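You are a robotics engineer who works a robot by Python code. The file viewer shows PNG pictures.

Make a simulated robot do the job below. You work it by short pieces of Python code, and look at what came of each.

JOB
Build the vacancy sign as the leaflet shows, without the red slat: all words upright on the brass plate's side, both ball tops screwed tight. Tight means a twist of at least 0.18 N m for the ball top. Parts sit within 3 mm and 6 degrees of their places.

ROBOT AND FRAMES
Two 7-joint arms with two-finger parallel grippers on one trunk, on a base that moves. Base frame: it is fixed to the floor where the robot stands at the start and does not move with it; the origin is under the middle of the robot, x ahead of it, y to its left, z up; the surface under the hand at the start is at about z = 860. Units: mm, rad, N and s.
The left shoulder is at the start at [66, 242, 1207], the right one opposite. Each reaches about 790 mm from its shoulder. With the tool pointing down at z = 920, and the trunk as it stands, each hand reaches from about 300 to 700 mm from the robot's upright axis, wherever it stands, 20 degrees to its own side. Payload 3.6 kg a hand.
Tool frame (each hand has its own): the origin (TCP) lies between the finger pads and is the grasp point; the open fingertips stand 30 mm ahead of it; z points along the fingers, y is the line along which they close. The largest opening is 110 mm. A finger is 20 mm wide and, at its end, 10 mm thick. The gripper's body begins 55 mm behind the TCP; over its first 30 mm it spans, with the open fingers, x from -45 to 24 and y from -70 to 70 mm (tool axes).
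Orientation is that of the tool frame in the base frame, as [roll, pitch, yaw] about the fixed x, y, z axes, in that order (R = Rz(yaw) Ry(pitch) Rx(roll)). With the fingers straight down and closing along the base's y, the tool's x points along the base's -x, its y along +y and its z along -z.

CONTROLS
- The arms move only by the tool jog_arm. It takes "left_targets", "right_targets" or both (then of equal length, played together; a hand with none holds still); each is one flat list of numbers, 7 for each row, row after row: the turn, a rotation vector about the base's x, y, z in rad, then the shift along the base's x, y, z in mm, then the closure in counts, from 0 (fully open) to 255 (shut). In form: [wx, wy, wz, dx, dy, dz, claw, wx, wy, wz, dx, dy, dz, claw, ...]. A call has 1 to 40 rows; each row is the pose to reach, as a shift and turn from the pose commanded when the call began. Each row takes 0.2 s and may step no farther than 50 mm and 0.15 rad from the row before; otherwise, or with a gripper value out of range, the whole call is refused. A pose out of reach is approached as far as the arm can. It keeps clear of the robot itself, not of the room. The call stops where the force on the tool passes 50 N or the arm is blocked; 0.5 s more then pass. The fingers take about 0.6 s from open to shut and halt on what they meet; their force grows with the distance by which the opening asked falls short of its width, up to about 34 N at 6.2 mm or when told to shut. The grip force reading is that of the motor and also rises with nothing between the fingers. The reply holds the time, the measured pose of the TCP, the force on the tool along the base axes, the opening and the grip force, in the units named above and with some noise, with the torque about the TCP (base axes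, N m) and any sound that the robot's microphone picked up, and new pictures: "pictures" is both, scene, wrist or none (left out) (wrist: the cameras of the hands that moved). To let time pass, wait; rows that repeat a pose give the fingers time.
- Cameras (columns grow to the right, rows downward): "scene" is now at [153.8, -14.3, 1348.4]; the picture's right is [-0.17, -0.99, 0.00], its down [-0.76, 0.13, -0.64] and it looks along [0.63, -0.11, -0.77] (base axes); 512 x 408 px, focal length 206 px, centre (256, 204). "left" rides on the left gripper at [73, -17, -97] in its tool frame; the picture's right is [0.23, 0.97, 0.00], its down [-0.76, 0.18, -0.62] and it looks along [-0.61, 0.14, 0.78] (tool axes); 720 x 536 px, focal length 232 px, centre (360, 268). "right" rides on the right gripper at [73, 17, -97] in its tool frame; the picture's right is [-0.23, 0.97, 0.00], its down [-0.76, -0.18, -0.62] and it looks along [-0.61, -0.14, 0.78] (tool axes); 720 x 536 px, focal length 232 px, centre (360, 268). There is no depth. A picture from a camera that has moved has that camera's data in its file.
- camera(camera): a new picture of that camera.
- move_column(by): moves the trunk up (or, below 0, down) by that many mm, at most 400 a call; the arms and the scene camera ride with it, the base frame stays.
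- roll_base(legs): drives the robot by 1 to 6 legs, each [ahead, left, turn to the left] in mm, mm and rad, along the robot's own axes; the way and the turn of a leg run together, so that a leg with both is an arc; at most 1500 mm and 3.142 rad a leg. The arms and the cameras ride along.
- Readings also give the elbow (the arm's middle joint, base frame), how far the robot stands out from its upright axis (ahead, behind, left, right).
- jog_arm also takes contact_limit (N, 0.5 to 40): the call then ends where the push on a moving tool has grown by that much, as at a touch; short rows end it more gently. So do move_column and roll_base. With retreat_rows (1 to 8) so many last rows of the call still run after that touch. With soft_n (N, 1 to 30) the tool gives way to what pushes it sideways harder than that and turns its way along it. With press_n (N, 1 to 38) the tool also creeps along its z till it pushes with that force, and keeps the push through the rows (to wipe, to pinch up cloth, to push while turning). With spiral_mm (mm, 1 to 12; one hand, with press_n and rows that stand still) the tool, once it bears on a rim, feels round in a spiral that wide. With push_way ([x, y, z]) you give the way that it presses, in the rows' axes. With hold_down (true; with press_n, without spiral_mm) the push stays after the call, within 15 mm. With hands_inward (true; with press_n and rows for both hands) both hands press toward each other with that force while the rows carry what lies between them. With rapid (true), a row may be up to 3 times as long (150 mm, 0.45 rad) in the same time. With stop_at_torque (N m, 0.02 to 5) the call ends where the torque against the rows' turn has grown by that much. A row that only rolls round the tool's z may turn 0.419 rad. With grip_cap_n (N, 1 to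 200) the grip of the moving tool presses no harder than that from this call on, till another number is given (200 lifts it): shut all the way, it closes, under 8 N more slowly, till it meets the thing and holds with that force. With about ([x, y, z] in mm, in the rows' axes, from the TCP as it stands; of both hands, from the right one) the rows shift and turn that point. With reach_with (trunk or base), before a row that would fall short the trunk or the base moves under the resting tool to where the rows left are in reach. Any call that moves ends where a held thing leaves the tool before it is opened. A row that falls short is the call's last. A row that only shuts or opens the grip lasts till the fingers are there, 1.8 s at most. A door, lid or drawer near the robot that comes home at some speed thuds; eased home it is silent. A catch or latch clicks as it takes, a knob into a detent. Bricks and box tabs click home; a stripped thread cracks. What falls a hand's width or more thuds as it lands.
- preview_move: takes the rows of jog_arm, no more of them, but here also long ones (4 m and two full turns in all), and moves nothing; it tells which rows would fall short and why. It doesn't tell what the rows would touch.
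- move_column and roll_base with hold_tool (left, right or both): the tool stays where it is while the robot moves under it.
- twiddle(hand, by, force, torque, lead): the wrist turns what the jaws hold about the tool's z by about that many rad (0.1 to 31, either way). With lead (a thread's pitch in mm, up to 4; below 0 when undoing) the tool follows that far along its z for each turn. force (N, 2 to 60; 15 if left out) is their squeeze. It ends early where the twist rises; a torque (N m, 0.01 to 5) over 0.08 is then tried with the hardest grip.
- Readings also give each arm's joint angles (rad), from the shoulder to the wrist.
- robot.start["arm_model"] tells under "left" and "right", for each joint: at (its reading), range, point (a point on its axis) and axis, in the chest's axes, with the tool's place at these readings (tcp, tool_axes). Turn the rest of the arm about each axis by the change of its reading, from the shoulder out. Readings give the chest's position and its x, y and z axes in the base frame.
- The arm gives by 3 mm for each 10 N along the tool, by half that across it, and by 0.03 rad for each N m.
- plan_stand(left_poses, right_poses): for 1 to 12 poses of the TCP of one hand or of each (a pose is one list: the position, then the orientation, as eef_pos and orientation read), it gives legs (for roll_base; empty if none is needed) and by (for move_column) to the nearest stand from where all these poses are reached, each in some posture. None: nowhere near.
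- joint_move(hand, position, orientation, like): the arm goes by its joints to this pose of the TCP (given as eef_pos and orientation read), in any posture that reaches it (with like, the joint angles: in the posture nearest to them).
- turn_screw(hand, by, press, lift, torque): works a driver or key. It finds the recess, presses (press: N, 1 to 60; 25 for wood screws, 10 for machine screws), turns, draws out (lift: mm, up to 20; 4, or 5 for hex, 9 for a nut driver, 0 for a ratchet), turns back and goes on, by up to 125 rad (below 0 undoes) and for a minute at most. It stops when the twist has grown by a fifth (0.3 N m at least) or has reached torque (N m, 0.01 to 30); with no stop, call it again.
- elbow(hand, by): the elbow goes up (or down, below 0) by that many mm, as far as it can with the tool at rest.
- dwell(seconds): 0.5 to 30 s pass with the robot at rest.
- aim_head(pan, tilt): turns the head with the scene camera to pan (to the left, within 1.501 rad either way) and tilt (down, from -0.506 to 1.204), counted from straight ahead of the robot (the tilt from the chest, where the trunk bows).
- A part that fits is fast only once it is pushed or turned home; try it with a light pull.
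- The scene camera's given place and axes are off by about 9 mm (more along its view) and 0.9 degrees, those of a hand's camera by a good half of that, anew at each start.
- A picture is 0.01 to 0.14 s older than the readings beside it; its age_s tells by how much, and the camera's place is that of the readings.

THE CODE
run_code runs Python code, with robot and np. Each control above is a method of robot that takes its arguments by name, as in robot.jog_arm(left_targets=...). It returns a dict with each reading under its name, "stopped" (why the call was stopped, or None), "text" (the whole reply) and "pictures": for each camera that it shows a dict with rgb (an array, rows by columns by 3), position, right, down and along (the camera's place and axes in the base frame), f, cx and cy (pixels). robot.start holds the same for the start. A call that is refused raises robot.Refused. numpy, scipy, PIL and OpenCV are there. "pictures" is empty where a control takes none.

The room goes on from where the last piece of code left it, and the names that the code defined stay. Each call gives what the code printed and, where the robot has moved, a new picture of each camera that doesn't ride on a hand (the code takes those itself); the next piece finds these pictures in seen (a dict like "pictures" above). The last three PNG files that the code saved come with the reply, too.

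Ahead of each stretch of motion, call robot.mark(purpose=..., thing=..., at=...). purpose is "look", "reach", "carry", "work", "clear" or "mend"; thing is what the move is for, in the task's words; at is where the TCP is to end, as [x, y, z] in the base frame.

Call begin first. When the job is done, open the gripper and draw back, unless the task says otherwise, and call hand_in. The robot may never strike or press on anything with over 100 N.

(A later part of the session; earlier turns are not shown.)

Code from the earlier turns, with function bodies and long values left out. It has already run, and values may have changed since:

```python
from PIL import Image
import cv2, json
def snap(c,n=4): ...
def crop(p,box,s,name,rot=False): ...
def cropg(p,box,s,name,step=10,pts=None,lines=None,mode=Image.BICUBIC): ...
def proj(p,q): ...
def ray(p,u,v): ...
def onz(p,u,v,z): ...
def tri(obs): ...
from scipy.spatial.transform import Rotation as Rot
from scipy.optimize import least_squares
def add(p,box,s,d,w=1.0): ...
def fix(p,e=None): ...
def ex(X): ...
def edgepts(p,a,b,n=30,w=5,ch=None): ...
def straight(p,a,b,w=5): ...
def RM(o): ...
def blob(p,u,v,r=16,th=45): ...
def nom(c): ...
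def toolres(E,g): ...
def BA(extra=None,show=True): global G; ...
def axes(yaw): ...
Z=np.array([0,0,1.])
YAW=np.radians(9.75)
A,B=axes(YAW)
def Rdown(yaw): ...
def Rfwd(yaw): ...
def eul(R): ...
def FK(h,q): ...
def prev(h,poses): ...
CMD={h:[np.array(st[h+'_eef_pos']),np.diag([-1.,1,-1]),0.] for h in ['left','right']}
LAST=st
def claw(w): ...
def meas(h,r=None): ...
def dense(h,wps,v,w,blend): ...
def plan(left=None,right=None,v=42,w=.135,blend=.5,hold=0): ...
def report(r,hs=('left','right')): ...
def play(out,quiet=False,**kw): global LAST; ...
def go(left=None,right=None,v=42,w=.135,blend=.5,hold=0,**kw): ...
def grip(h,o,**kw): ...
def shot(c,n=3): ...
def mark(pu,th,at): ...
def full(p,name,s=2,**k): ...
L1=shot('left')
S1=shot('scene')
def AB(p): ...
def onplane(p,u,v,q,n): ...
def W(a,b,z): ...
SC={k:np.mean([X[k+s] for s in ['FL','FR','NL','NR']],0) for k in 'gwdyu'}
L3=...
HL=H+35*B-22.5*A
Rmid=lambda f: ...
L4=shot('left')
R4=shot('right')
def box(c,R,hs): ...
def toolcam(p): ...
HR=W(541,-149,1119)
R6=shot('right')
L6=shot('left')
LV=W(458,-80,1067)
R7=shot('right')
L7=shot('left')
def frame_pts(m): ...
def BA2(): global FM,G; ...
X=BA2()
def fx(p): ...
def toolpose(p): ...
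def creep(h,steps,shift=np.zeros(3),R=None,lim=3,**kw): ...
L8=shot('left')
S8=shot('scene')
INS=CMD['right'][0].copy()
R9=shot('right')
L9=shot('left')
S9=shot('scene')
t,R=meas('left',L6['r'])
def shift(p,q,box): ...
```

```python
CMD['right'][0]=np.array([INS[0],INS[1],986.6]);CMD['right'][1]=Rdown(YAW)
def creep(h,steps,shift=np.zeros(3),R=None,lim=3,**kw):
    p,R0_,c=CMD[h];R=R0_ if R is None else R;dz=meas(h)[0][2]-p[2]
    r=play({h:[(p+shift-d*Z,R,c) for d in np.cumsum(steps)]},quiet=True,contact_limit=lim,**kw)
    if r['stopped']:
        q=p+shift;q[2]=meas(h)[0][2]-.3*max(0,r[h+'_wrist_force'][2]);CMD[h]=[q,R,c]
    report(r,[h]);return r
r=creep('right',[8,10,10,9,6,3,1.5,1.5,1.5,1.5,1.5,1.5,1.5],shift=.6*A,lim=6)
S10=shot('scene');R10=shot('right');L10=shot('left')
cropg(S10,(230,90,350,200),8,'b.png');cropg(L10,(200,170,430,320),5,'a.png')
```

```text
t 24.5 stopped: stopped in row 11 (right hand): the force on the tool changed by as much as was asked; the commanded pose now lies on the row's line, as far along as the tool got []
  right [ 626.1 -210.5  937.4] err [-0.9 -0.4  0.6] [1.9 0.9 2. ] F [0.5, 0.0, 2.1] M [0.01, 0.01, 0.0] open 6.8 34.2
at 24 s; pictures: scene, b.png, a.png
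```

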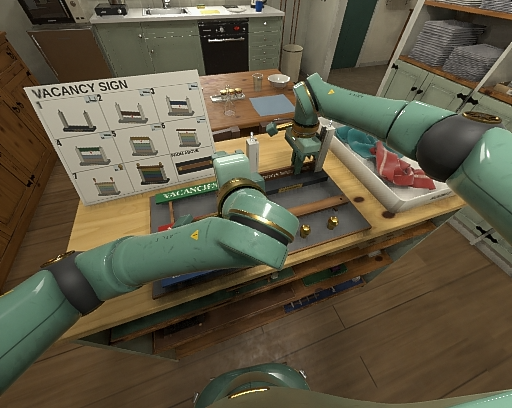

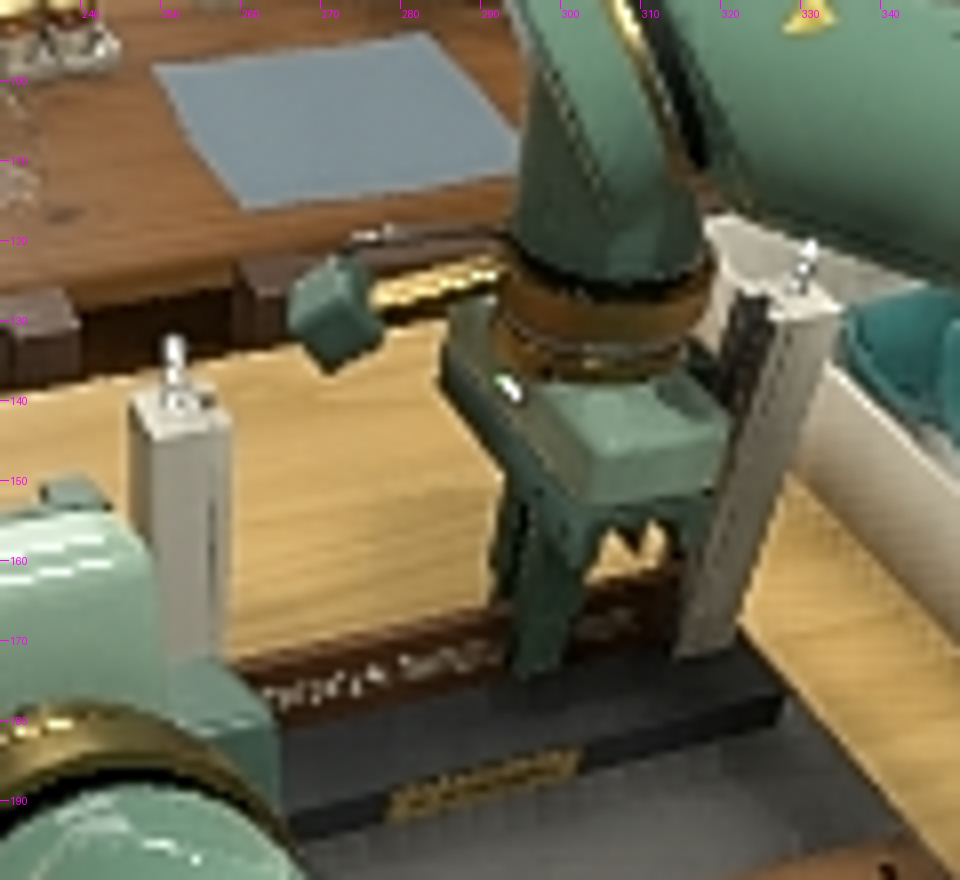

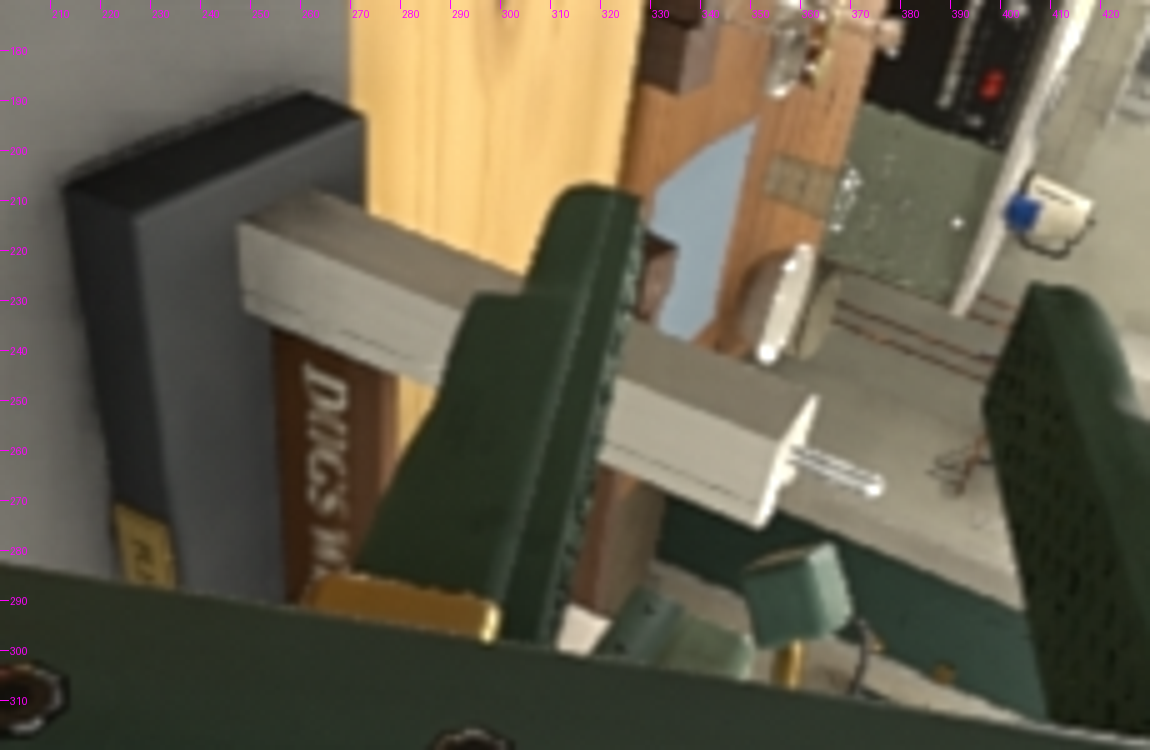

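```python
INS=INS+.5*A
WAIT=W(541,-149,1165)
mark('clear','brown slat',WAIT)
grip('right',24)
p=CMD['right'][0].copy();p[2]=1135
gl=SC['u']+35*B;gl[2]=945
mark('reach','blue slat',gl)
go(left=[(gl+55*Z,Rdown(YAW),46),(gl,None,None)],right=[(p,None,None),(WAIT,None,None)],blend=.4)
L11=shot('left');S11=shot('scene')
full(L11,'a.png',pts=X.values());cropg(S11,(230,90,350,200),8,'b.png')
for bx in [(243,128,262,150),(274,180,306,196),(318,170,334,186),(350,192,368,207)]: print(shift(S1,S11,bx))
```

```text
t 25.0 stopped: None []
  right [ 625.3 -210.6  935.9] err [-1.7 -0.5 -0.9] [1.7 1.9 2. ] F [0.4, 0.3, -0.3] M [-0.01, 0.0, 0.01] open 23.6 0.1
t 26.5 stopped: None []
  left [ 435.1   30.5 1045.3] err [ 66.8 -64.2 100.3] [ 136.6 -819.3    0.8] F [-0.2, 0.3, -0.2] M [0.0, 0.0, 0.03] open 46.7 0.1
  right [ 627.  -210.  1074.3] err [  68.6 -154.8  -90.7] [4.8 1.4 2. ] F [-0.1, 0.1, -0.4] M [-0.01, 0.02, 0.01] open 23.6 0.0
(array([-0.09,  0.3 ]), 0.913)
(array([-10.79, -16.91]), 0.191)
(array([ 0.13, -0.15]), 0.977)
(array([-0.04,  0.01]), 0.982)
at 26 s; pictures: scene, a.png, b.png
```

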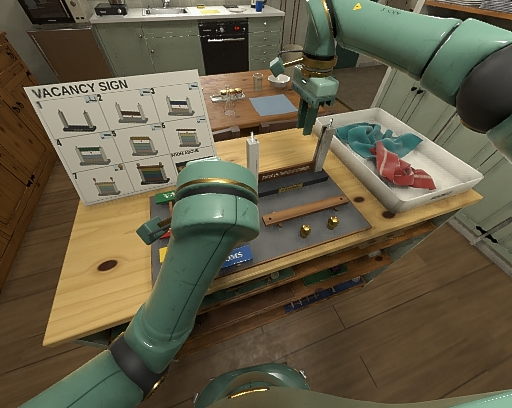

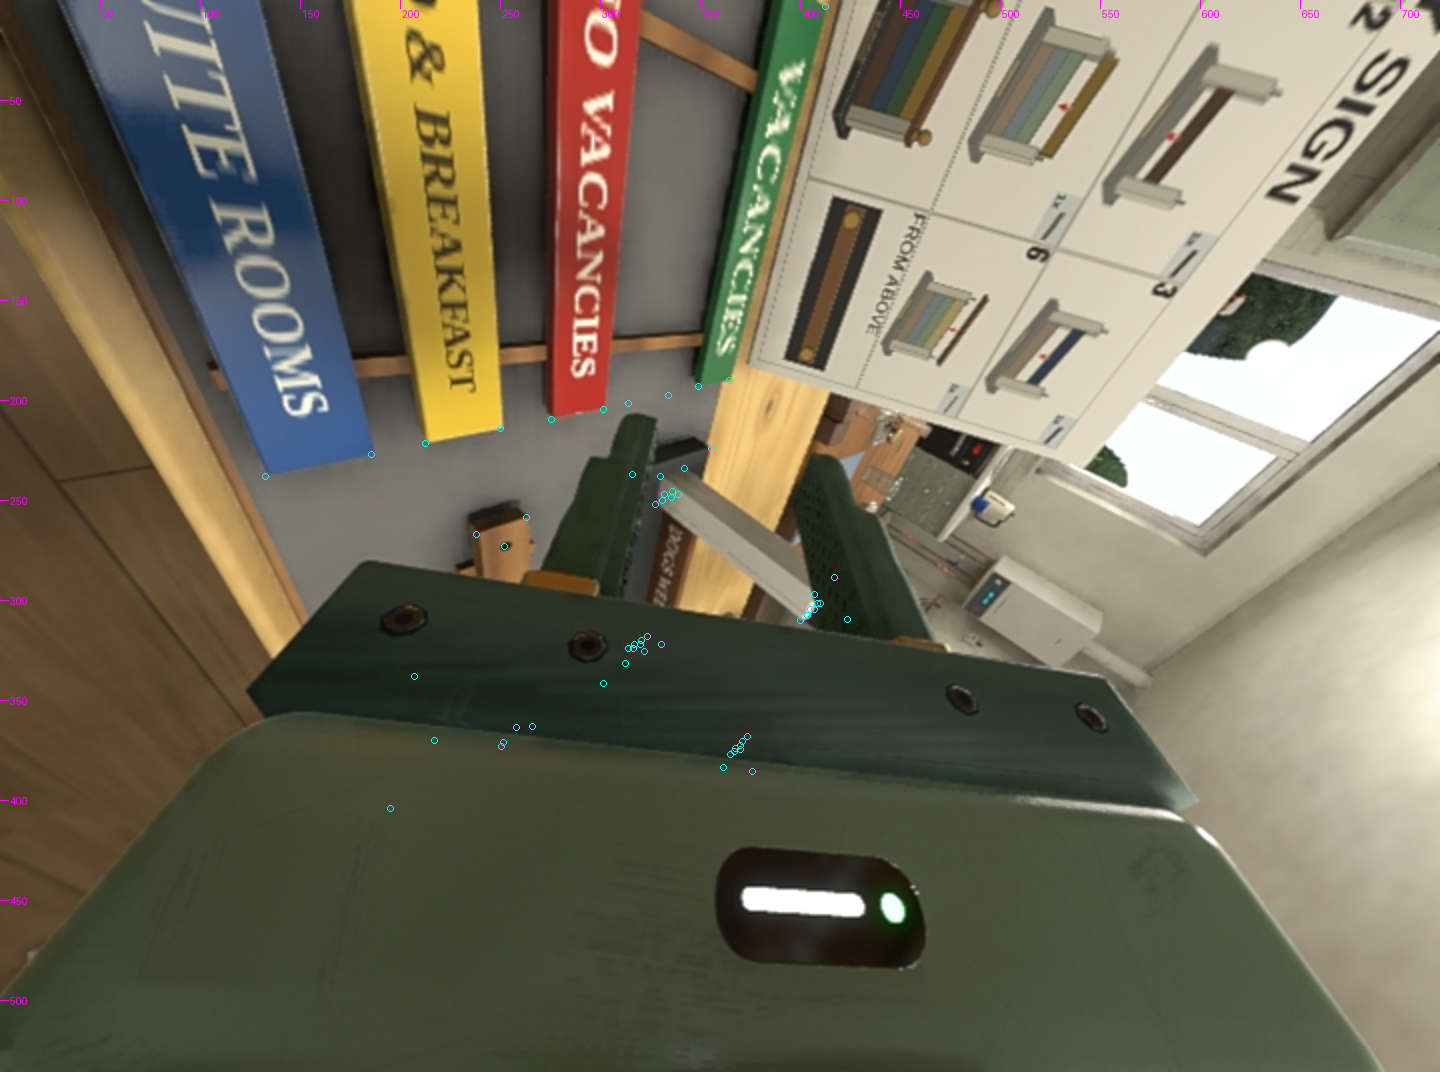

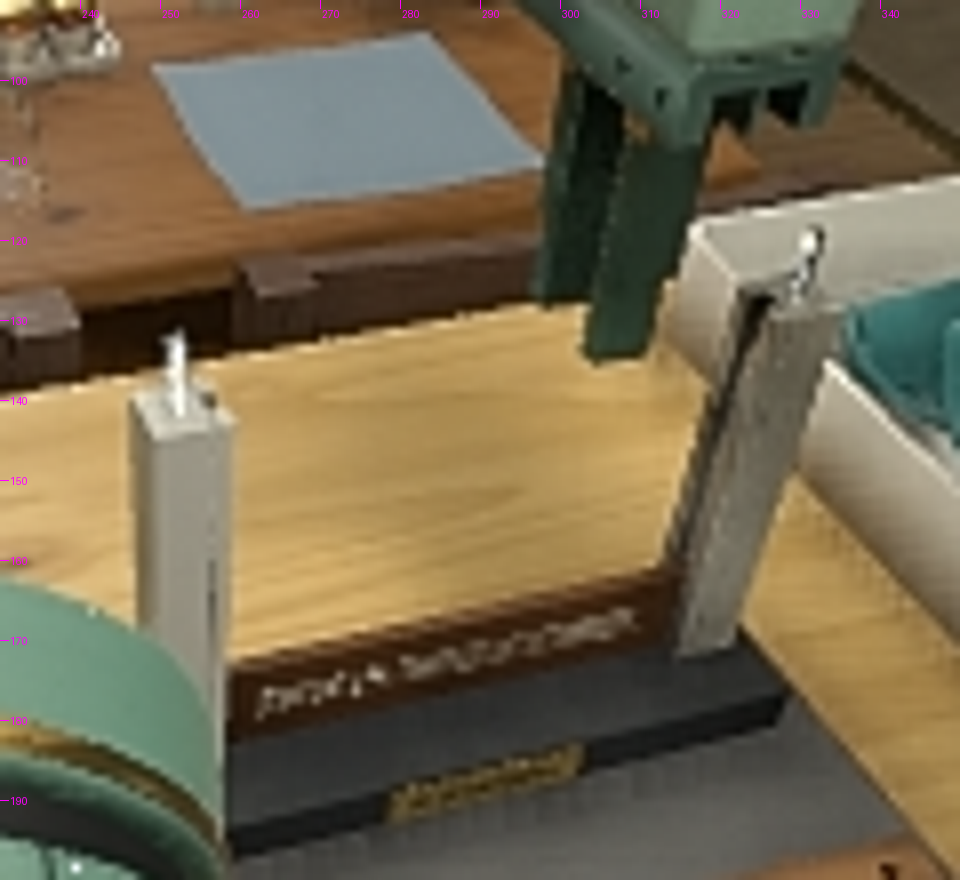

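```python
print(LAST['text']);print(LAST.keys())
```

```text
time: 26.5
left_eef_pos: [435.1, 30.5, 1045.3]
left_orientation: [2.311, 0.004, 1.74]
left_wrist_force: [-0.2, 0.3, -0.2]
left_moment: [0.0, 0.0, 0.03]
left_opening: 46.7
left_grasp_force: 0.1
left_joint angles: [0.564, -0.204, -0.808, 2.182, 0.712, -2.854, 0.319]
left_elbow: [211.8, 159.6, 940.8]
left hand out of reach, approached as far as the arm can: row 5 (row 5: the arm would meet the robot's body; short by 15.0 mm and 0.122 rad)
right_eef_pos: [627.0, -210.0, 1074.3]
right_orientation: [-3.141, -0.005, 1.743]
right_wrist_force: [-0.1, 0.1, -0.4]
right_moment: [-0.01, 0.02, 0.01]
right_opening: 23.6
right_grasp_force: 0.0
right_joint angles: [1.806, 0.384, -1.581, 0.913, -2.185, 2.03, -1.888]
right_elbow: [364.1, -329.9, 1238.4]
left joints allow a turn about the tool's z of: [3.316, 0.0]
right joints allow a turn about the tool's z of: [5.061, -1.047]
trunk travel left (down, up): [-323.0, 440.0]
robot x, y, heading: [3.9, 1.0, -0.004]
stands out: [686.0, 270.0, 305.0, 396.0]
chest position: [46.5, 0.7, 1209.4]
chest axes: [[0.9917, 0.0001, -0.1288], [-0.0001, 1.0, 0.0], [0.1288, 0.0, 0.9917]]
head pan, tilt: [-0.168, 0.88]
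dict_keys(['stopped', 'text', 'time', 'left_eef_pos', 'left_orientation', 'left_wrist_force', 'left_moment', 'left_opening', 'left_grasp_force', 'left_joint angles', 'left_elbow', 'left hand out of reach, approached as far as the arm can', 'right_eef_pos', 'right_orientation', 'right_wrist_force', 'right_moment', 'right_opening', 'right_grasp_force', 'right_joint angles', 'right_elbow', "left joints allow a turn about the tool's z of", "right joints allow a turn about the tool's z of", 'trunk travel left (down, up)', 'robot x, y, heading', 'stands out', 'chest position', 'chest axes', 'head pan, tilt', 'pictures'])
at 26 s; pictures: none, as the robot has not moved
```

```python
CMD['right'][0]=np.array([p[0],p[1],936.8]);CMD['left'][:2]=[LV,Rmid(.78)]
pl=plan(left=[(gl+55*Z,Rdown(YAW),46),(gl,None,None)],right=[(p,None,None),(WAIT,None,None)],blend=.4)
print([x[0] for x in pl['right'][3:6]],[x[0] for x in pl['left'][3:6]])
CMD['right']=list(pl['right'][4]);CMD['left'][0],CMD['left'][1]=meas('left')
def rows_of(out,i0=0):
    args={}
    for h,S in out.items():
        rows=[]
        for p,R,c in S[i0:i0+40]: rows+=list(Rot.from_matrix(R@CMD[h][1].T).as_rotvec())+list(p-CMD[h][0])+[c]
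        args[h+'_targets']=[float(x) for x in rows]
    return args
def pv(out):
    r=robot.preview_move(**rows_of(out));return r['text']
for via in [[(W(450,20,1030),Rmid(.1),46)],[(W(440,10,1040),Rmid(.15),46)],[(W(470,20,1030),Rmid(0),46)],[(W(430,20,1030),Rmid(0),46)]]:
    print(pv(plan(left=via+[(gl+30*Z,Rdown(YAW),46),(gl-40*Z,None,None)])))
```

```text
[array([ 627.045, -210.146, 1040.073]), array([ 627.045, -210.145, 1072.818]), array([ 626.936, -209.9  , 1105.337])] [array([ 434.081,   29.357, 1045.617]), array([ 424.299,   39.073, 1038.836]), array([ 414.517,   48.788, 1032.056])]
left hand would fall short: row 1, 2, 3, 4, 5, 6, 7, 8, 9, 10, 11 (row 1: the arm would meet the robot's body; short by 5.0 mm and 0.052 rad; another posture of the arm reaches the last pose; with reach_with the robot looks for a place from which the rows are in reach)
left hand would fall short: row 1, 2, 3, 4, 5, 6, 7, 8, 9, 10 (row 1: the arm would meet the robot's body; short by 5.0 mm and 0.052 rad; another posture of the arm reaches the last pose; with reach_with the robot looks for a place from which the rows are in reach)
left hand would fall short: row 1, 2, 3, 4, 5, 6, 7, 8, 9, 10, 11, 12, 13 (row 1: the arm would meet the robot's body; short by 4.0 mm and 0.052 rad; another posture of the arm reaches the last pose; with reach_with the robot looks for a place from which the rows are in reach)
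left hand would fall short: row 1, 2, 3, 4, 5, 6, 7, 8, 9, 10, 11, 12 (row 1: the arm would meet the robot's body; short by 4.0 mm and 0.052 rad; another posture of the arm reaches the last pose; with reach_with the robot looks for a place from which the rows are in reach)
at 26 s; pictures: scene
```

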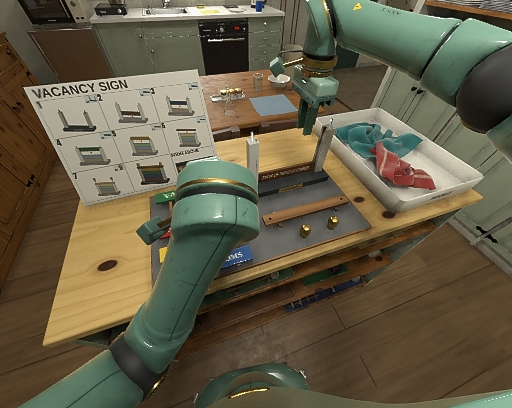

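```python
def swivel(h,pts):
    s,e,w=pts[1],pts[3],pts[5];n=(w-s)/np.linalg.norm(w-s)
    d=-Z-n*(-Z@n);d/=np.linalg.norm(d);o=np.cross(n,d)*(1 if h=='left' else -1)
    return np.arctan2((e-s)@o,(e-s)@d)
def IK(h,p,R,sw,q0):
    def f(q):
        t,Rr,pts=FK(h,q);return np.r_[(t-p)/100,Rot.from_matrix(Rr@R.T).as_rotvec(),swivel(h,pts)-sw]
    s=least_squares(f,q0,max_nfev=60);return s.x,np.abs(s.fun).max()
q=np.array(LAST['left_joint angles']);print(swivel('left',FK('left',q)[2]),[swivel('left',FK('left',x['r']['left_joint angles'])[2]) for x in (L1,L4,L7)])
for nm,(pp,RR) in dict(now=meas('left'),LV=(LV,Rmid(.78)),HL=(HL,Rmid(1)),o1=(W(470,20,1040),Rmid(.5)),blue=(gl,Rmid(0))).items():
    print(nm);qq=np.array(L7['r']['left_joint angles'])
    for sw in np.arange(-.2,2.1,.3):
        x,e=IK('left',pp,RR,sw,qq)
        if e<1e-3: qq=x
        print(round(sw,1),x.round(2),round(e,3),FK('left',x)[2][3].round())
```

```text
0.1797312906729621 [np.float64(1.3025626287681347), np.float64(1.4875376171866144), np.float64(0.8853008260375365)]
now
-0.2 [ 0.33 -0.44 -0.68  2.17  0.01 -2.31 -0.4 ] 0.0 [143.  92. 943.]
0.1 [ 0.51 -0.25 -0.78  2.17  0.51 -2.69  0.11] 0.0 [196. 145. 939.]
0.4 [ 0.68 -0.07 -0.9   2.19  1.17 -3.14  0.8 ] 0.035 [242. 198. 952.]
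0.7 [ 0.88  0.12 -1.05  2.23  1.48 -3.14  1.13] 0.066 [289. 253. 987.]
1.0 [ 1.15  0.22 -1.24  2.21  1.85 -3.14  1.49] 0.057 [ 336.  284. 1054.]
1.3 [ 1.41  0.23 -1.45  2.17  2.29 -3.34  1.96] 0.0 [ 364.  284. 1121.]
1.6 [ 1.67  0.23 -1.67  2.17  2.94 -3.82  2.62] 0.0 [ 376.  285. 1195.]
1.9 [ 1.93  0.18 -1.88  2.17  3.34 -4.17  3.05] 0.0 [ 372.  270. 1269.]
LV
-0.2 [ 0.25 -0.41 -0.78  2.05 -0.55 -1.66 -0.57] 0.0 [121.  99. 934.]
0.1 [ 0.45 -0.25 -0.89  2.05 -0.28 -1.96 -0.28] 0.0 [176. 145. 931.]
0.4 [ 0.65 -0.1  -1.02  2.05  0.07 -2.26  0.07] 0.0 [233. 186. 948.]
0.7 [ 0.87  0.01 -1.18  2.05  0.5  -2.57  0.52] 0.0 [285. 218. 985.]
1.0 [ 1.11  0.08 -1.36  2.05  1.04 -2.89  1.07] 0.0 [ 329.  239. 1038.]
1.3 [ 1.36  0.11 -1.56  2.06  1.58 -3.14  1.62] 0.009 [ 361.  249. 1102.]
1.6 [ 1.6   0.09 -1.75  2.05  2.13 -3.41  2.19] 0.0 [ 377.  241. 1172.]
1.9 [ 1.84  0.02 -1.94  2.05  2.67 -3.73  2.73] 0.0 [ 376.  222. 1241.]
HL
-0.2 [ 0.31 -0.39 -0.65  1.89 -0.9  -1.12 -0.58] 0.0 [138. 108. 934.]
0.1 [ 0.47 -0.21 -0.79  1.89 -0.7  -1.41 -0.37] 0.0 [185. 156. 931.]
0.4 [ 0.65 -0.06 -0.95  1.89 -0.46 -1.68 -0.13] 0.0 [234. 199. 947.]
0.7 [ 0.85  0.06 -1.14  1.89 -0.18 -1.95  0.16] 0.0 [282. 233. 980.]
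1.0 [ 1.07  0.13 -1.35  1.89  0.15 -2.21  0.49] 0.0 [ 323.  255. 1029.]
1.3 [ 1.31  0.16 -1.57  1.89  0.52 -2.43  0.86] 0.0 [ 355.  262. 1088.]
1.6 [ 1.54  0.13 -1.79  1.89  0.89 -2.57  1.23] 0.0 [ 374.  255. 1152.]
1.9 [ 1.77  0.06 -2.    1.89  1.17 -2.58  1.51] 0.0 [ 379.  233. 1216.]
o1
-0.2 [ 0.39 -0.37 -0.45  2.25  0.22 -2.37 -0.51] 0.0 [166. 118. 938.]
0.1 [ 0.53 -0.14 -0.57  2.25  0.68 -2.69  0.  ] 0.0 [207. 183. 934.]
0.4 [ 0.68  0.07 -0.71  2.26  1.35 -3.14  0.73] 0.007 [247. 246. 952.]
0.7 [ 0.86  0.27 -0.89  2.27  1.64 -3.14  1.06] 0.016 [284. 303. 991.]
1.0 [ 1.1   0.39 -1.11  2.25  2.14 -3.38  1.61] 0.0 [ 319.  338. 1050.]
1.3 [ 1.37  0.48 -1.38  2.25  2.69 -3.74  2.2 ] 0.0 [ 342.  361. 1120.]
1.6 [ 1.67  0.49 -1.66  2.25  3.09 -4.06  2.66] 0.0 [ 354.  364. 1196.]
1.9 [ 1.95  0.43 -1.94  2.25  3.4  -4.37  3.03] 0.0 [ 354.  348. 1271.]
blue
-0.2 [ 0.16 -0.37 -0.41  2.28  1.04 -3.14  0.21] 0.306 [101. 119. 921.]
0.1 [ 0.34  0.1  -0.48  2.32  1.89 -3.14  0.87] 0.258 [157. 261. 908.]
0.4 [ 0.61  0.31 -0.66  2.21  2.33 -3.14  1.24] 0.194 [226. 320. 949.]
0.7 [ 0.81  0.38 -0.86  2.15  2.51 -3.14  1.44] 0.064 [269. 337. 988.]
1.0 [ 1.03  0.46 -1.1   2.12  3.19 -3.7   2.11] 0.0 [ 301.  359. 1036.]
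1.3 [ 1.3   0.54 -1.39  2.12  3.67 -4.16  2.53] 0.0 [ 327.  379. 1102.]
1.6 [ 1.59  0.55 -1.71  2.12  3.99 -4.53  2.79] 0.0 [ 345.  381. 1174.]
1.9 [ 1.87  0.48 -2.01  2.12  4.26 -4.88  2.96] 0.0 [ 353.  362. 1245.]
at 26 s; pictures: none, as the robot has not moved
```

```python
tg=gl+25*Z
qt,e=IK('left',tg,Rdown(YAW),1.55,np.array(L1['r']['left_joint angles']));print(qt,e)
for f in np.linspace(0,1,11):
    t,R,pts=FK('left',q+(qt-q)*f);print(AB(t),AB(t+30*R[:,2]),R[:,2].round(2),pts[3].round())
for via in [[(W(500,40,1010),Rmid(.5),46),(W(490,50,980),Rmid(0),46)],[(W(540,40,1010),Rmid(.5),46),(W(500,50,980),Rmid(0),46)],[(W(480,20,980),Rmid(.5),46),(W(450,30,950),Rmid(0),46)]]:
    print(pv(plan(left=via+[(gl,Rdown(YAW),46),(gl-40*Z,None,None)])))
```

```text
[ 1.591  0.558 -1.621  2.14   2.024 -1.854  0.774] 1.8658852241060232e-13
[ 432.8  -42.8 1047.2] [ 455.  -43. 1027.] [ 0.73  0.12 -0.67] [211. 159. 943.]
[ 428.8  -73.5 1051.8] [ 451.   -77.7 1032.2] [ 0.76 -0.01 -0.65] [239. 180. 953.]
[ 420.3  -95.7 1048.7] [ 441.6 -103.1 1028.8] [ 0.74 -0.12 -0.66] [264. 202. 968.]
[ 410.5 -107.9 1038.5] [ 430.  -117.2 1017.7] [ 0.69 -0.2  -0.69] [288. 225. 987.]
[ 401.5 -109.3 1023.4] [ 418.8 -119.3 1001.1] [ 0.63 -0.23 -0.74] [ 308.  247. 1009.]
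[ 394.6 -100.4 1006.2] [ 409.6 -109.8  982. ] [ 0.54 -0.23 -0.81] [ 325.  270. 1034.]
[390.1 -82.4 989.8] [402.5 -90.3 963.6] [ 0.45 -0.19 -0.87] [ 338.  293. 1061.]
[387.3 -57.4 976.6] [397.  -63.1 948.8] [ 0.35 -0.13 -0.93] [ 346.  316. 1089.]
[385.2 -28.2 968.5] [391.9 -31.6 939.4] [ 0.24 -0.07 -0.97] [ 350.  339. 1118.]
[382.6   2.2 966.3] [386.1   0.9 936.5] [ 0.12 -0.02 -0.99] [ 349.  361. 1147.]
[379.  31. 970.] [379.  31. 940.] [-0. -0. -1.] [ 344.  383. 1176.]
left hand would fall short: row 6, 7, 8, 9, 10, 11, 12, 13, 14 (row 6: the arm would meet the robot's body; short by 4.0 mm and 0.087 rad; another posture of the arm reaches the last pose; with reach_with the robot looks for a place from which the rows are in reach)
left hand would fall short: row 8, 9, 10, 11, 12, 13, 14, 15 (row 8: the arm would meet the robot's body; short by 11.0 mm and 0.175 rad; another posture of the arm reaches the last pose; with reach_with the robot looks for a place from which the rows are in reach)
left hand would fall short: row 6, 7, 8, 9, 10, 11, 12, 13 (row 6: the arm would meet the robot's body; short by 3.0 mm and 0.052 rad; another posture of the arm reaches the last pose; with reach_with the robot looks for a place from which the rows are in reach)
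at 26 s; pictures: scene
```

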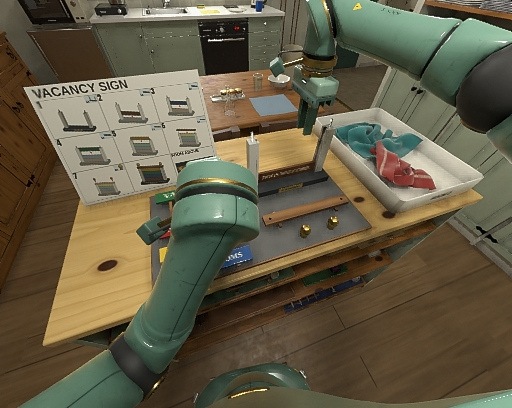

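```python
tg=gl+20*Z
mark('reach','blue slat',tg)
r=robot.joint_move(hand='left',position=[float(x) for x in tg],orientation=[float(x) for x in eul(Rdown(YAW))],like=[float(x) for x in qt]);LAST=r
CMD['left'][:2]=[tg,Rdown(YAW)];report(r);print(r['text'])
_play=play
def play(out,quiet=False,**kw):
    if len(next(iter(out.values())))>1:
        t=pv(out)
        if 'fall short' in t: raise Exception(t)
    r=_play(out,quiet,**kw)
    if 'out of reach' in r['text']: raise Exception(r['text'])
    return r
L12=shot('left');full(L12,'a.png',pts=X.values())
```

```text
t 28.8 stopped: None []
  left [367.2  95.3 965.9] err [-1.1  0.6  0.9] [-0.4  2.6 -2. ] F [0.4, -0.3, 0.0] M [0.0, 0.01, -0.01] open 46.7 0.1
  right [ 626.8 -210.1 1074.3] err [-0.2  0.   1.5] [4.8 1.4 2. ] F [0.9, -0.5, 0.2] M [-0.02, -0.04, -0.02] open 23.6 0.1
time: 28.8
left_eef_pos: [367.2, 95.3, 965.9]
left_orientation: [-3.139, 0.0, 1.739]
left_wrist_force: [0.4, -0.3, 0.0]
left_moment: [0.0, 0.01, -0.01]
left_opening: 46.7
left_grasp_force: 0.1
left_joint angles: [1.602, 0.559, -1.649, 2.14, 2.004, -1.82, 0.757]
left_elbow: [343.0, 384.5, 1180.9]
right_eef_pos: [626.8, -210.1, 1074.3]
right_orientation: [-3.141, -0.005, 1.743]
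right_wrist_force: [0.9, -0.5, 0.2]
right_moment: [-0.02, -0.04, -0.02]
right_opening: 23.6
right_grasp_force: 0.1
right_joint angles: [1.801, 0.382, -1.581, 0.911, -2.185, 2.028, -1.887]
right_elbow: [361.7, -330.3, 1240.6]
trunk travel left (down, up): [-323.0, 440.0]
robot x, y, heading: [3.9, 1.0, -0.004]
stands out: [686.0, 270.0, 443.0, 395.0]
chest position: [47.1, 0.5, 1209.4]
chest axes: [[0.9918, 0.0, -0.1275], [0.0, 1.0, 0.0], [0.1275, 0.0, 0.9918]]
head pan, tilt: [-0.168, 0.88]
at 29 s; pictures: scene, a.png
```

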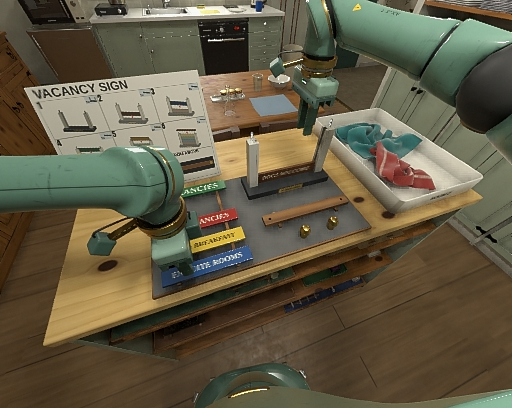

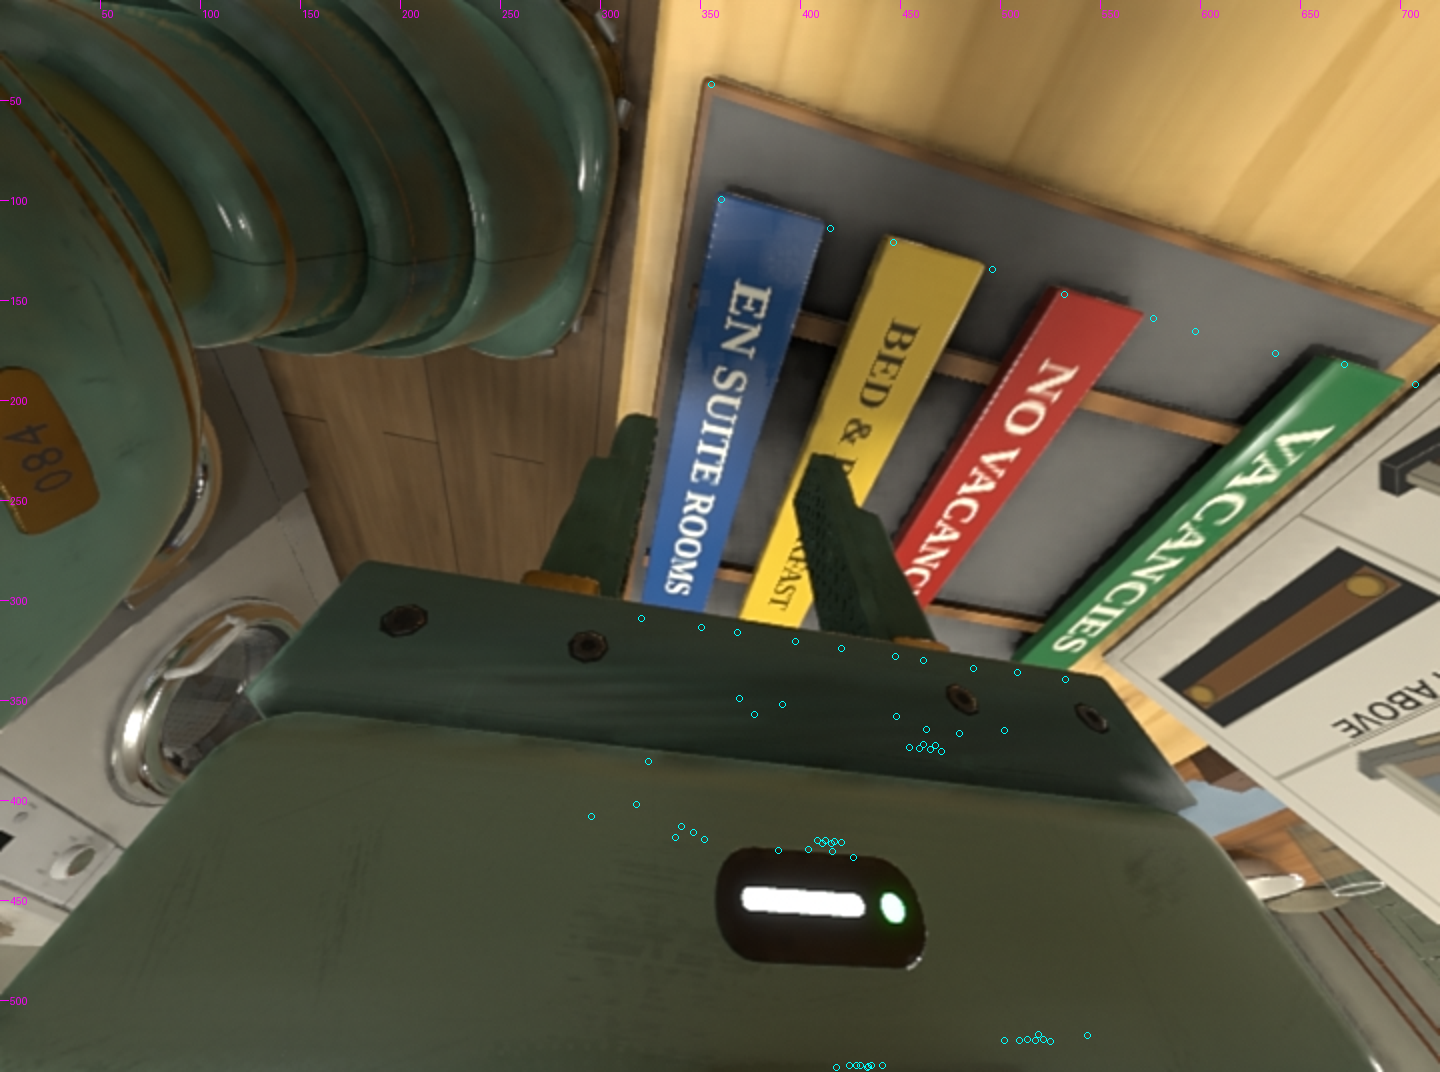

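```python
g=gl.copy();g[2]=904.5;g+=.8*B-.3*A
mark('reach','blue slat',g)
p=CMD['right'][0].copy();p[2]=1130
r=go(left=[(g,None,None)],right=[(p,None,None),(WAIT,None,None)],blend=.4)
if r['stopped'] is None and np.linalg.norm(r['left_wrist_force'])<3:
    grip('left',0)
L13=shot('left');full(L13,'a.png',pts=X.values())
def slat_in_left(p):
    q=toolcam(p);out=[]
    e=edgepts(p,proj(q,[66,-12,19.5]),proj(q,[66,12,19.5]),12,9);P=np.array([onz(q,*uv,19.5) for uv in e]);out.append(np.median(P[:,0]))
    for s in (-1,1):
        e=edgepts(p,proj(q,[20,s*18,19.5]),proj(q,[58,s*18,19.5]),12,5);P=np.array([onz(q,*uv,19.5) for uv in e]);out.append(np.median(P[:,1]))
    return np.array(out)
print(slat_in_left(L3),slat_in_left(L4),slat_in_left(L13))
p=CMD['left'][0]
for via in [[(p+50*Z,None,None),(W(490,0,1040),Rmid(.35),None),(HL+40*B-8*Z,Rmid(.92),None)]]:
    print(pv(plan(left=via+[(HL,Rfwd(YAW),None)])))
```

```text
t 30.9 stopped: None []
  left [369.2  95.2 904.2] err [ 1.4 -0.3 -0.3] [-1.4  2.4  0. ] F [-0.4, -0.6, 0.9] M [0.0, -0.01, 0.0] open 46.7 0.1
  right [ 558.3  -56.1 1164.9] err [-0.1 -0.9 -0.1] [3.8 1.3 0. ] F [0.7, 0.1, 0.0] M [-0.02, 0.0, -0.01] open 23.6 0.1
t 31.4 stopped: None []
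  left [369.4  95.3 904. ] err [ 1.6 -0.2 -0.5] [-1.4  2.4  0. ] F [-0.7, 0.2, -0.5] M [0.0, 0.01, -0.02] open 34.8 33.9
[ 65.613 -16.896  18.008] [ 65.312 -17.544  16.844] [ 63.466 -16.774  18.542]
every row is in reach
at 31 s; pictures: scene, a.png
```

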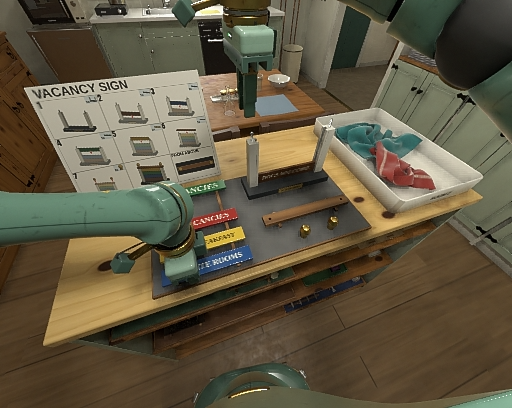

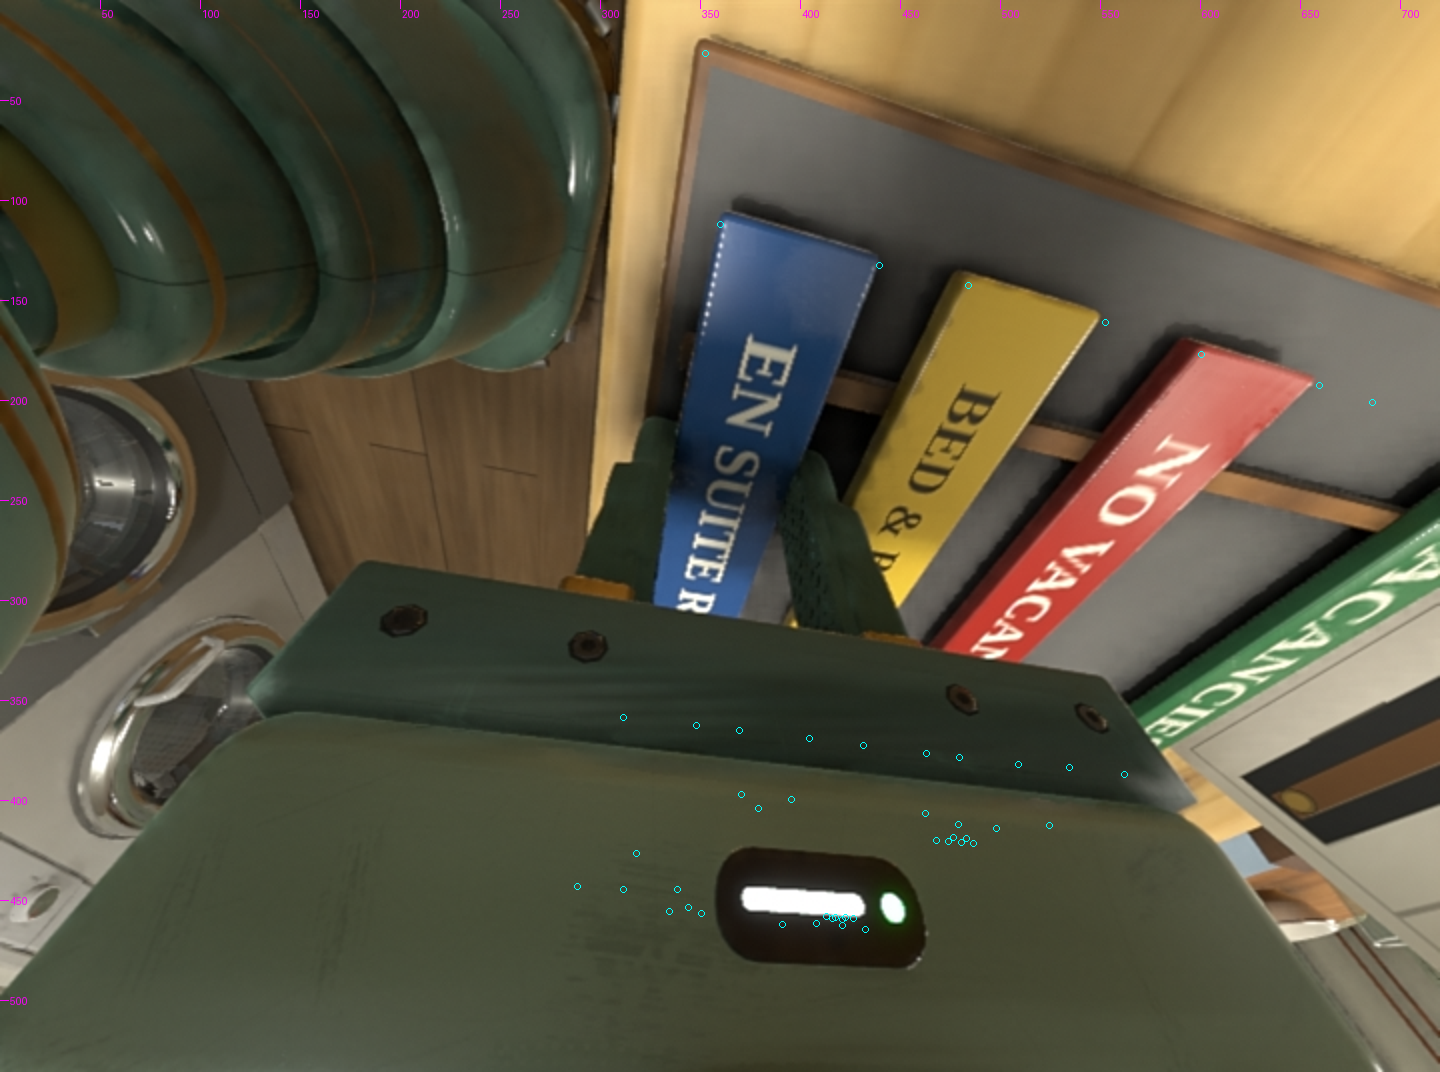

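```python
HLb=HL+2*B+1.2*A
mark('carry','blue slat',HLb)
r=go(left=[(p+50*Z,None,None),(W(490,0,1040),Rmid(.35),None),(HL+40*B-8*Z,Rmid(.92),None),(HLb,Rfwd(YAW+.004),None)])
print(r['left_joint angles'],r['left_elbow'])
def slat_in_right(p,z):
    q=toolcam(p);o={}
    def f(a,b,zz,w):
        e=edgepts(p,proj(q,a),proj(q,b),10,w);return np.median([onz(q,*uv,zz) for uv in e],0)
    return [f([85,-3.5,z],[100,-3.5,z],z,6),f([10,-3.5,z],[45,-3.5,z],z,5),f([-55,-3.5,z],[-30,-3.5,z],z,4),f([-67,-1.5,z],[-67,1.5,z],z,4)]
R14=shot('right');S14=shot('scene');L14=shot('left')
print(slat_in_right(R4,57));print(slat_in_right(R14,52));print(slat_in_left(L14))
cropg(R14,(280,0,440,320),4,'a.png');cropg(S14,(170,105,290,160),11,'b.png')
```

```text
t 34.9 stopped: None []
  left [ 526.3    7.6 1094.4] err [ 0.3 -0.1 -0.6] [-2.  -0.2  4. ] F [-0.5, 0.6, -0.5] M [0.04, 0.03, -0.01] open 34.8 34.0
[1.728, 0.077, -1.965, 1.894, 1.138, -2.601, 1.484] [381.1, 237.4, 1207.1]
[array([92.764, -5.085, 57.   ]), array([28.745, -3.23 , 57.   ]), array([-42.031,  -3.77 ,  57.   ]), array([-67.401,  -0.024,  57.   ])]
[array([92.863, -4.263, 52.   ]), array([28.787, -2.924, 52.   ]), array([-41.896,  -2.377,  52.   ]), array([-66.142,   0.047,  52.   ])]
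[ 63.233 -17.554  17.303]
at 35 s; pictures: scene, a.png, b.png
```

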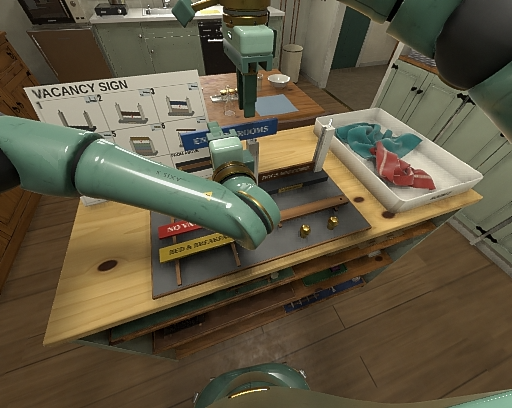

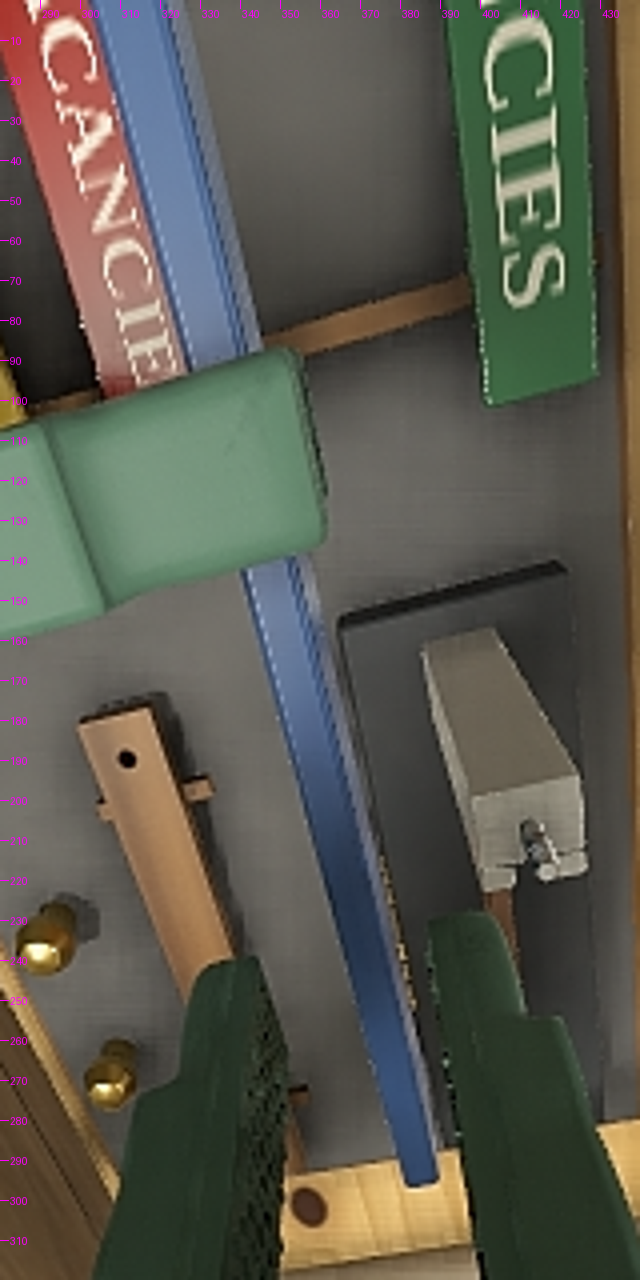

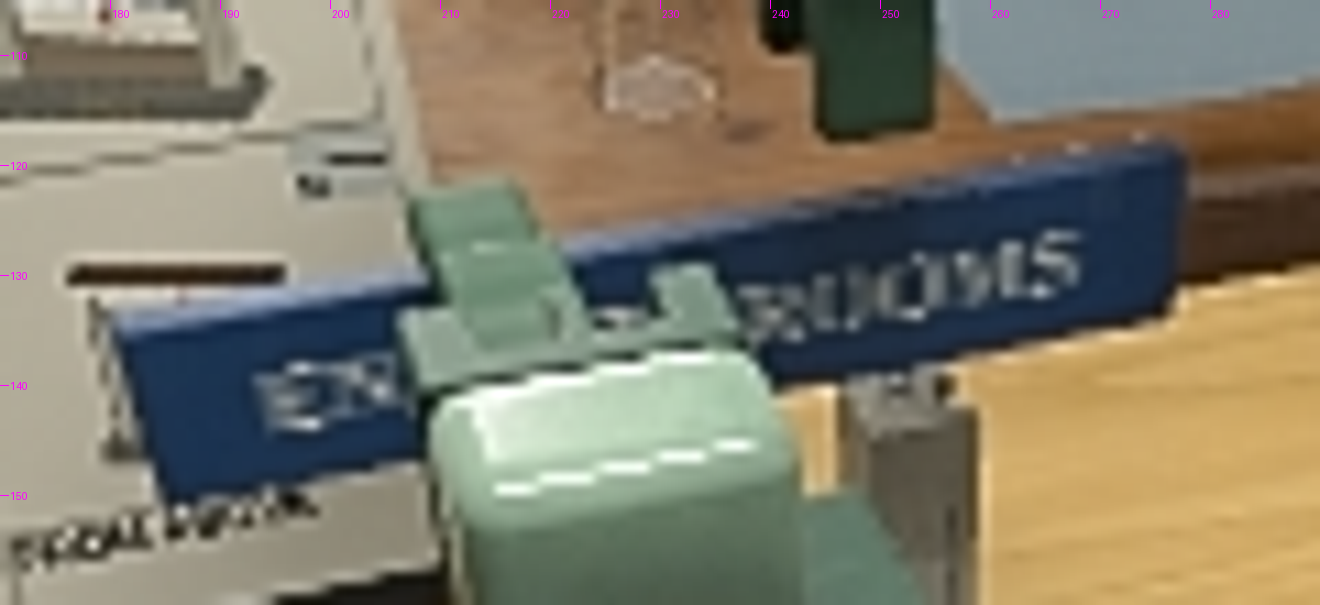

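```python
def take(name):
    mark('reach',name,HR)
    go(right=[(HR,None,20)],v=25)
    grip('right',0);report(LAST,['left'])
    assert 4<LAST['right_opening']<10
    mark('clear',name,CMD['left'][0])
    grip('left',46)
take('blue slat')
gg=SC['g']+35*B;gg[2]=905
for LV2,f in [(W(485,-65,1062),.8),(W(490,-50,1062),.8),(W(490,-50,1050),.87)]:
    t=pv(plan(left=[(HLb-25*A,None,None),(LV2,Rmid(f),46),(W(540,20,1020),Rmid(.3),None),(gg+55*Z,Rdown(YAW),None),(gg,None,None)]));print(t)
    if 'fall short' not in t: break
else: raise Exception('no way')
PRE=np.array([INS[0],INS[1],1087.])
mark('carry','blue slat',PRE)
def via(PRE): return [(HR+38*A-5*B,None,None),(np.array([PRE[0],PRE[1],1117]),None,None),(PRE,None,None)]
r=go(left=[(HLb-25*A,None,None),(LV2,Rmid(f),46)],right=via(PRE),v=32,blend=.35,hold=1)
print(r['left_joint angles'],r['left_elbow'])
R15=shot('right');L15=shot('left');S15=shot('scene')
def around(p,q,w,h):
    u,v=proj(fix(p),q);return (int(u-w),int(v-h),int(u+w),int(v+h))
bx=around(L15,X['sL']-15*Z-12*B,35,42);print(bx)
cropg(L15,bx,14,'a.png',step=5);cropg(S15,(230,90,350,200),11,'b.png')
def two(p,name):
    cropg(p,(275,0,395,40),12,'t1.png',step=5);cropg(p,(325,205,445,250),12,'t2.png',step=5)
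    a=np.vstack([np.array(Image.open(f)) for f in ('t1.png','t2.png')]);import os;os.remove('t1.png');os.remove('t2.png');Image.fromarray(a).save(name)
two(R15,'c.png')
print(shift(R7,R15,(328,2,356,28)),shift(R7,R15,(374,212,394,229)),shift(R7,R15,(183,44,204,68)),shift(R7,R15,(280,240,322,284)))
```

```text
t 36.2 stopped: None []
  right [ 557.3  -56.2 1119.4] err [-1.1 -1.   0.4] [3.8 1.3 2. ] F [0.5, -0.1, 1.0] M [-0.01, -0.03, -0.01] open 20.7 0.2
t 36.8 stopped: None []
  right [ 557.2  -56.1 1119.7] err [-1.2 -0.9  0.7] [3.8 1.3 0. ] F [0.5, 0.2, 0.2] M [-0.01, 0.01, -0.08] open 6.9 34.6
t 36.8 stopped: None []
  left [ 526.1    7.7 1094.2] err [ 0.1  0.  -0.8] [-2.7  3.8  5. ] F [0.1, -0.1, 0.9] M [0.04, -0.01, -0.02] open 34.8 33.6
t 37.4 stopped: None []
  left [ 527.8    7.2 1095.2] err [ 1.8 -0.5  0.2] [-3.1  5.8  5. ] F [0.4, 0.2, 0.3] M [-0.02, -0.02, 0.0] open 45.8 0.2
every row is in reach
t 39.6 stopped: None []
  left [ 488.1   16.4 1062.6] err [-0.9 -1.7  0.6] [ 1.5 -2.7 -3. ] F [0.2, -0.2, 0.2] M [-0.01, -0.02, 0.02] open 45.8 0.1
  right [ 625.4 -211.  1087. ] err [-1.5 -0.8  0. ] [3.8 1.3 2. ] F [-0.6, 0.1, 0.3] M [-0.02, -0.04, 0.01] open 6.9 34.3
[1.639, 0.155, -1.815, 2.044, 1.346, -2.613, 1.445] [377.0, 261.6, 1182.8]
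(317, 251, 387, 335)
Traceback (most recent call last):
  File "code35", line 29, in <module>
    print(shift(R7,R15,(328,2,356,28)),shift(R7,R15,(374,212,394,229)),shift(R7,R15,(183,44,204,68)),shift(R7,R15,(280,240,322,284)))
          ~~~~~^^^^^^^^^^^^^^^^^^^^^^^
  File "code25", line 11, in shift
    cc,M=cv2.findTransformECC(a,b,M,cv2.MOTION_TRANSLATION,(3,100,1e-5),None,1);return (M[:,2]-[x0,y0]).round(2),round(cc,3)
         ~~~~~~~~~~~~~~~~~~~~^^^^^^^^^^^^^^^^^^^^^^^^^^^^^^^^^^^^^^^^^^^^^^^^^^
cv2.error: OpenCV(4.12.0) /io/opencv/modules/video/src/ecc.cpp:589: error: (-7:Iterations do not converge) The algorithm stopped before its convergence. The correlation is going to be minimized. Images may be uncorrelated or non-overlapped in function 'findTransformECC'
at 40 s; pictures: scene, a.png, b.png, c.png
```

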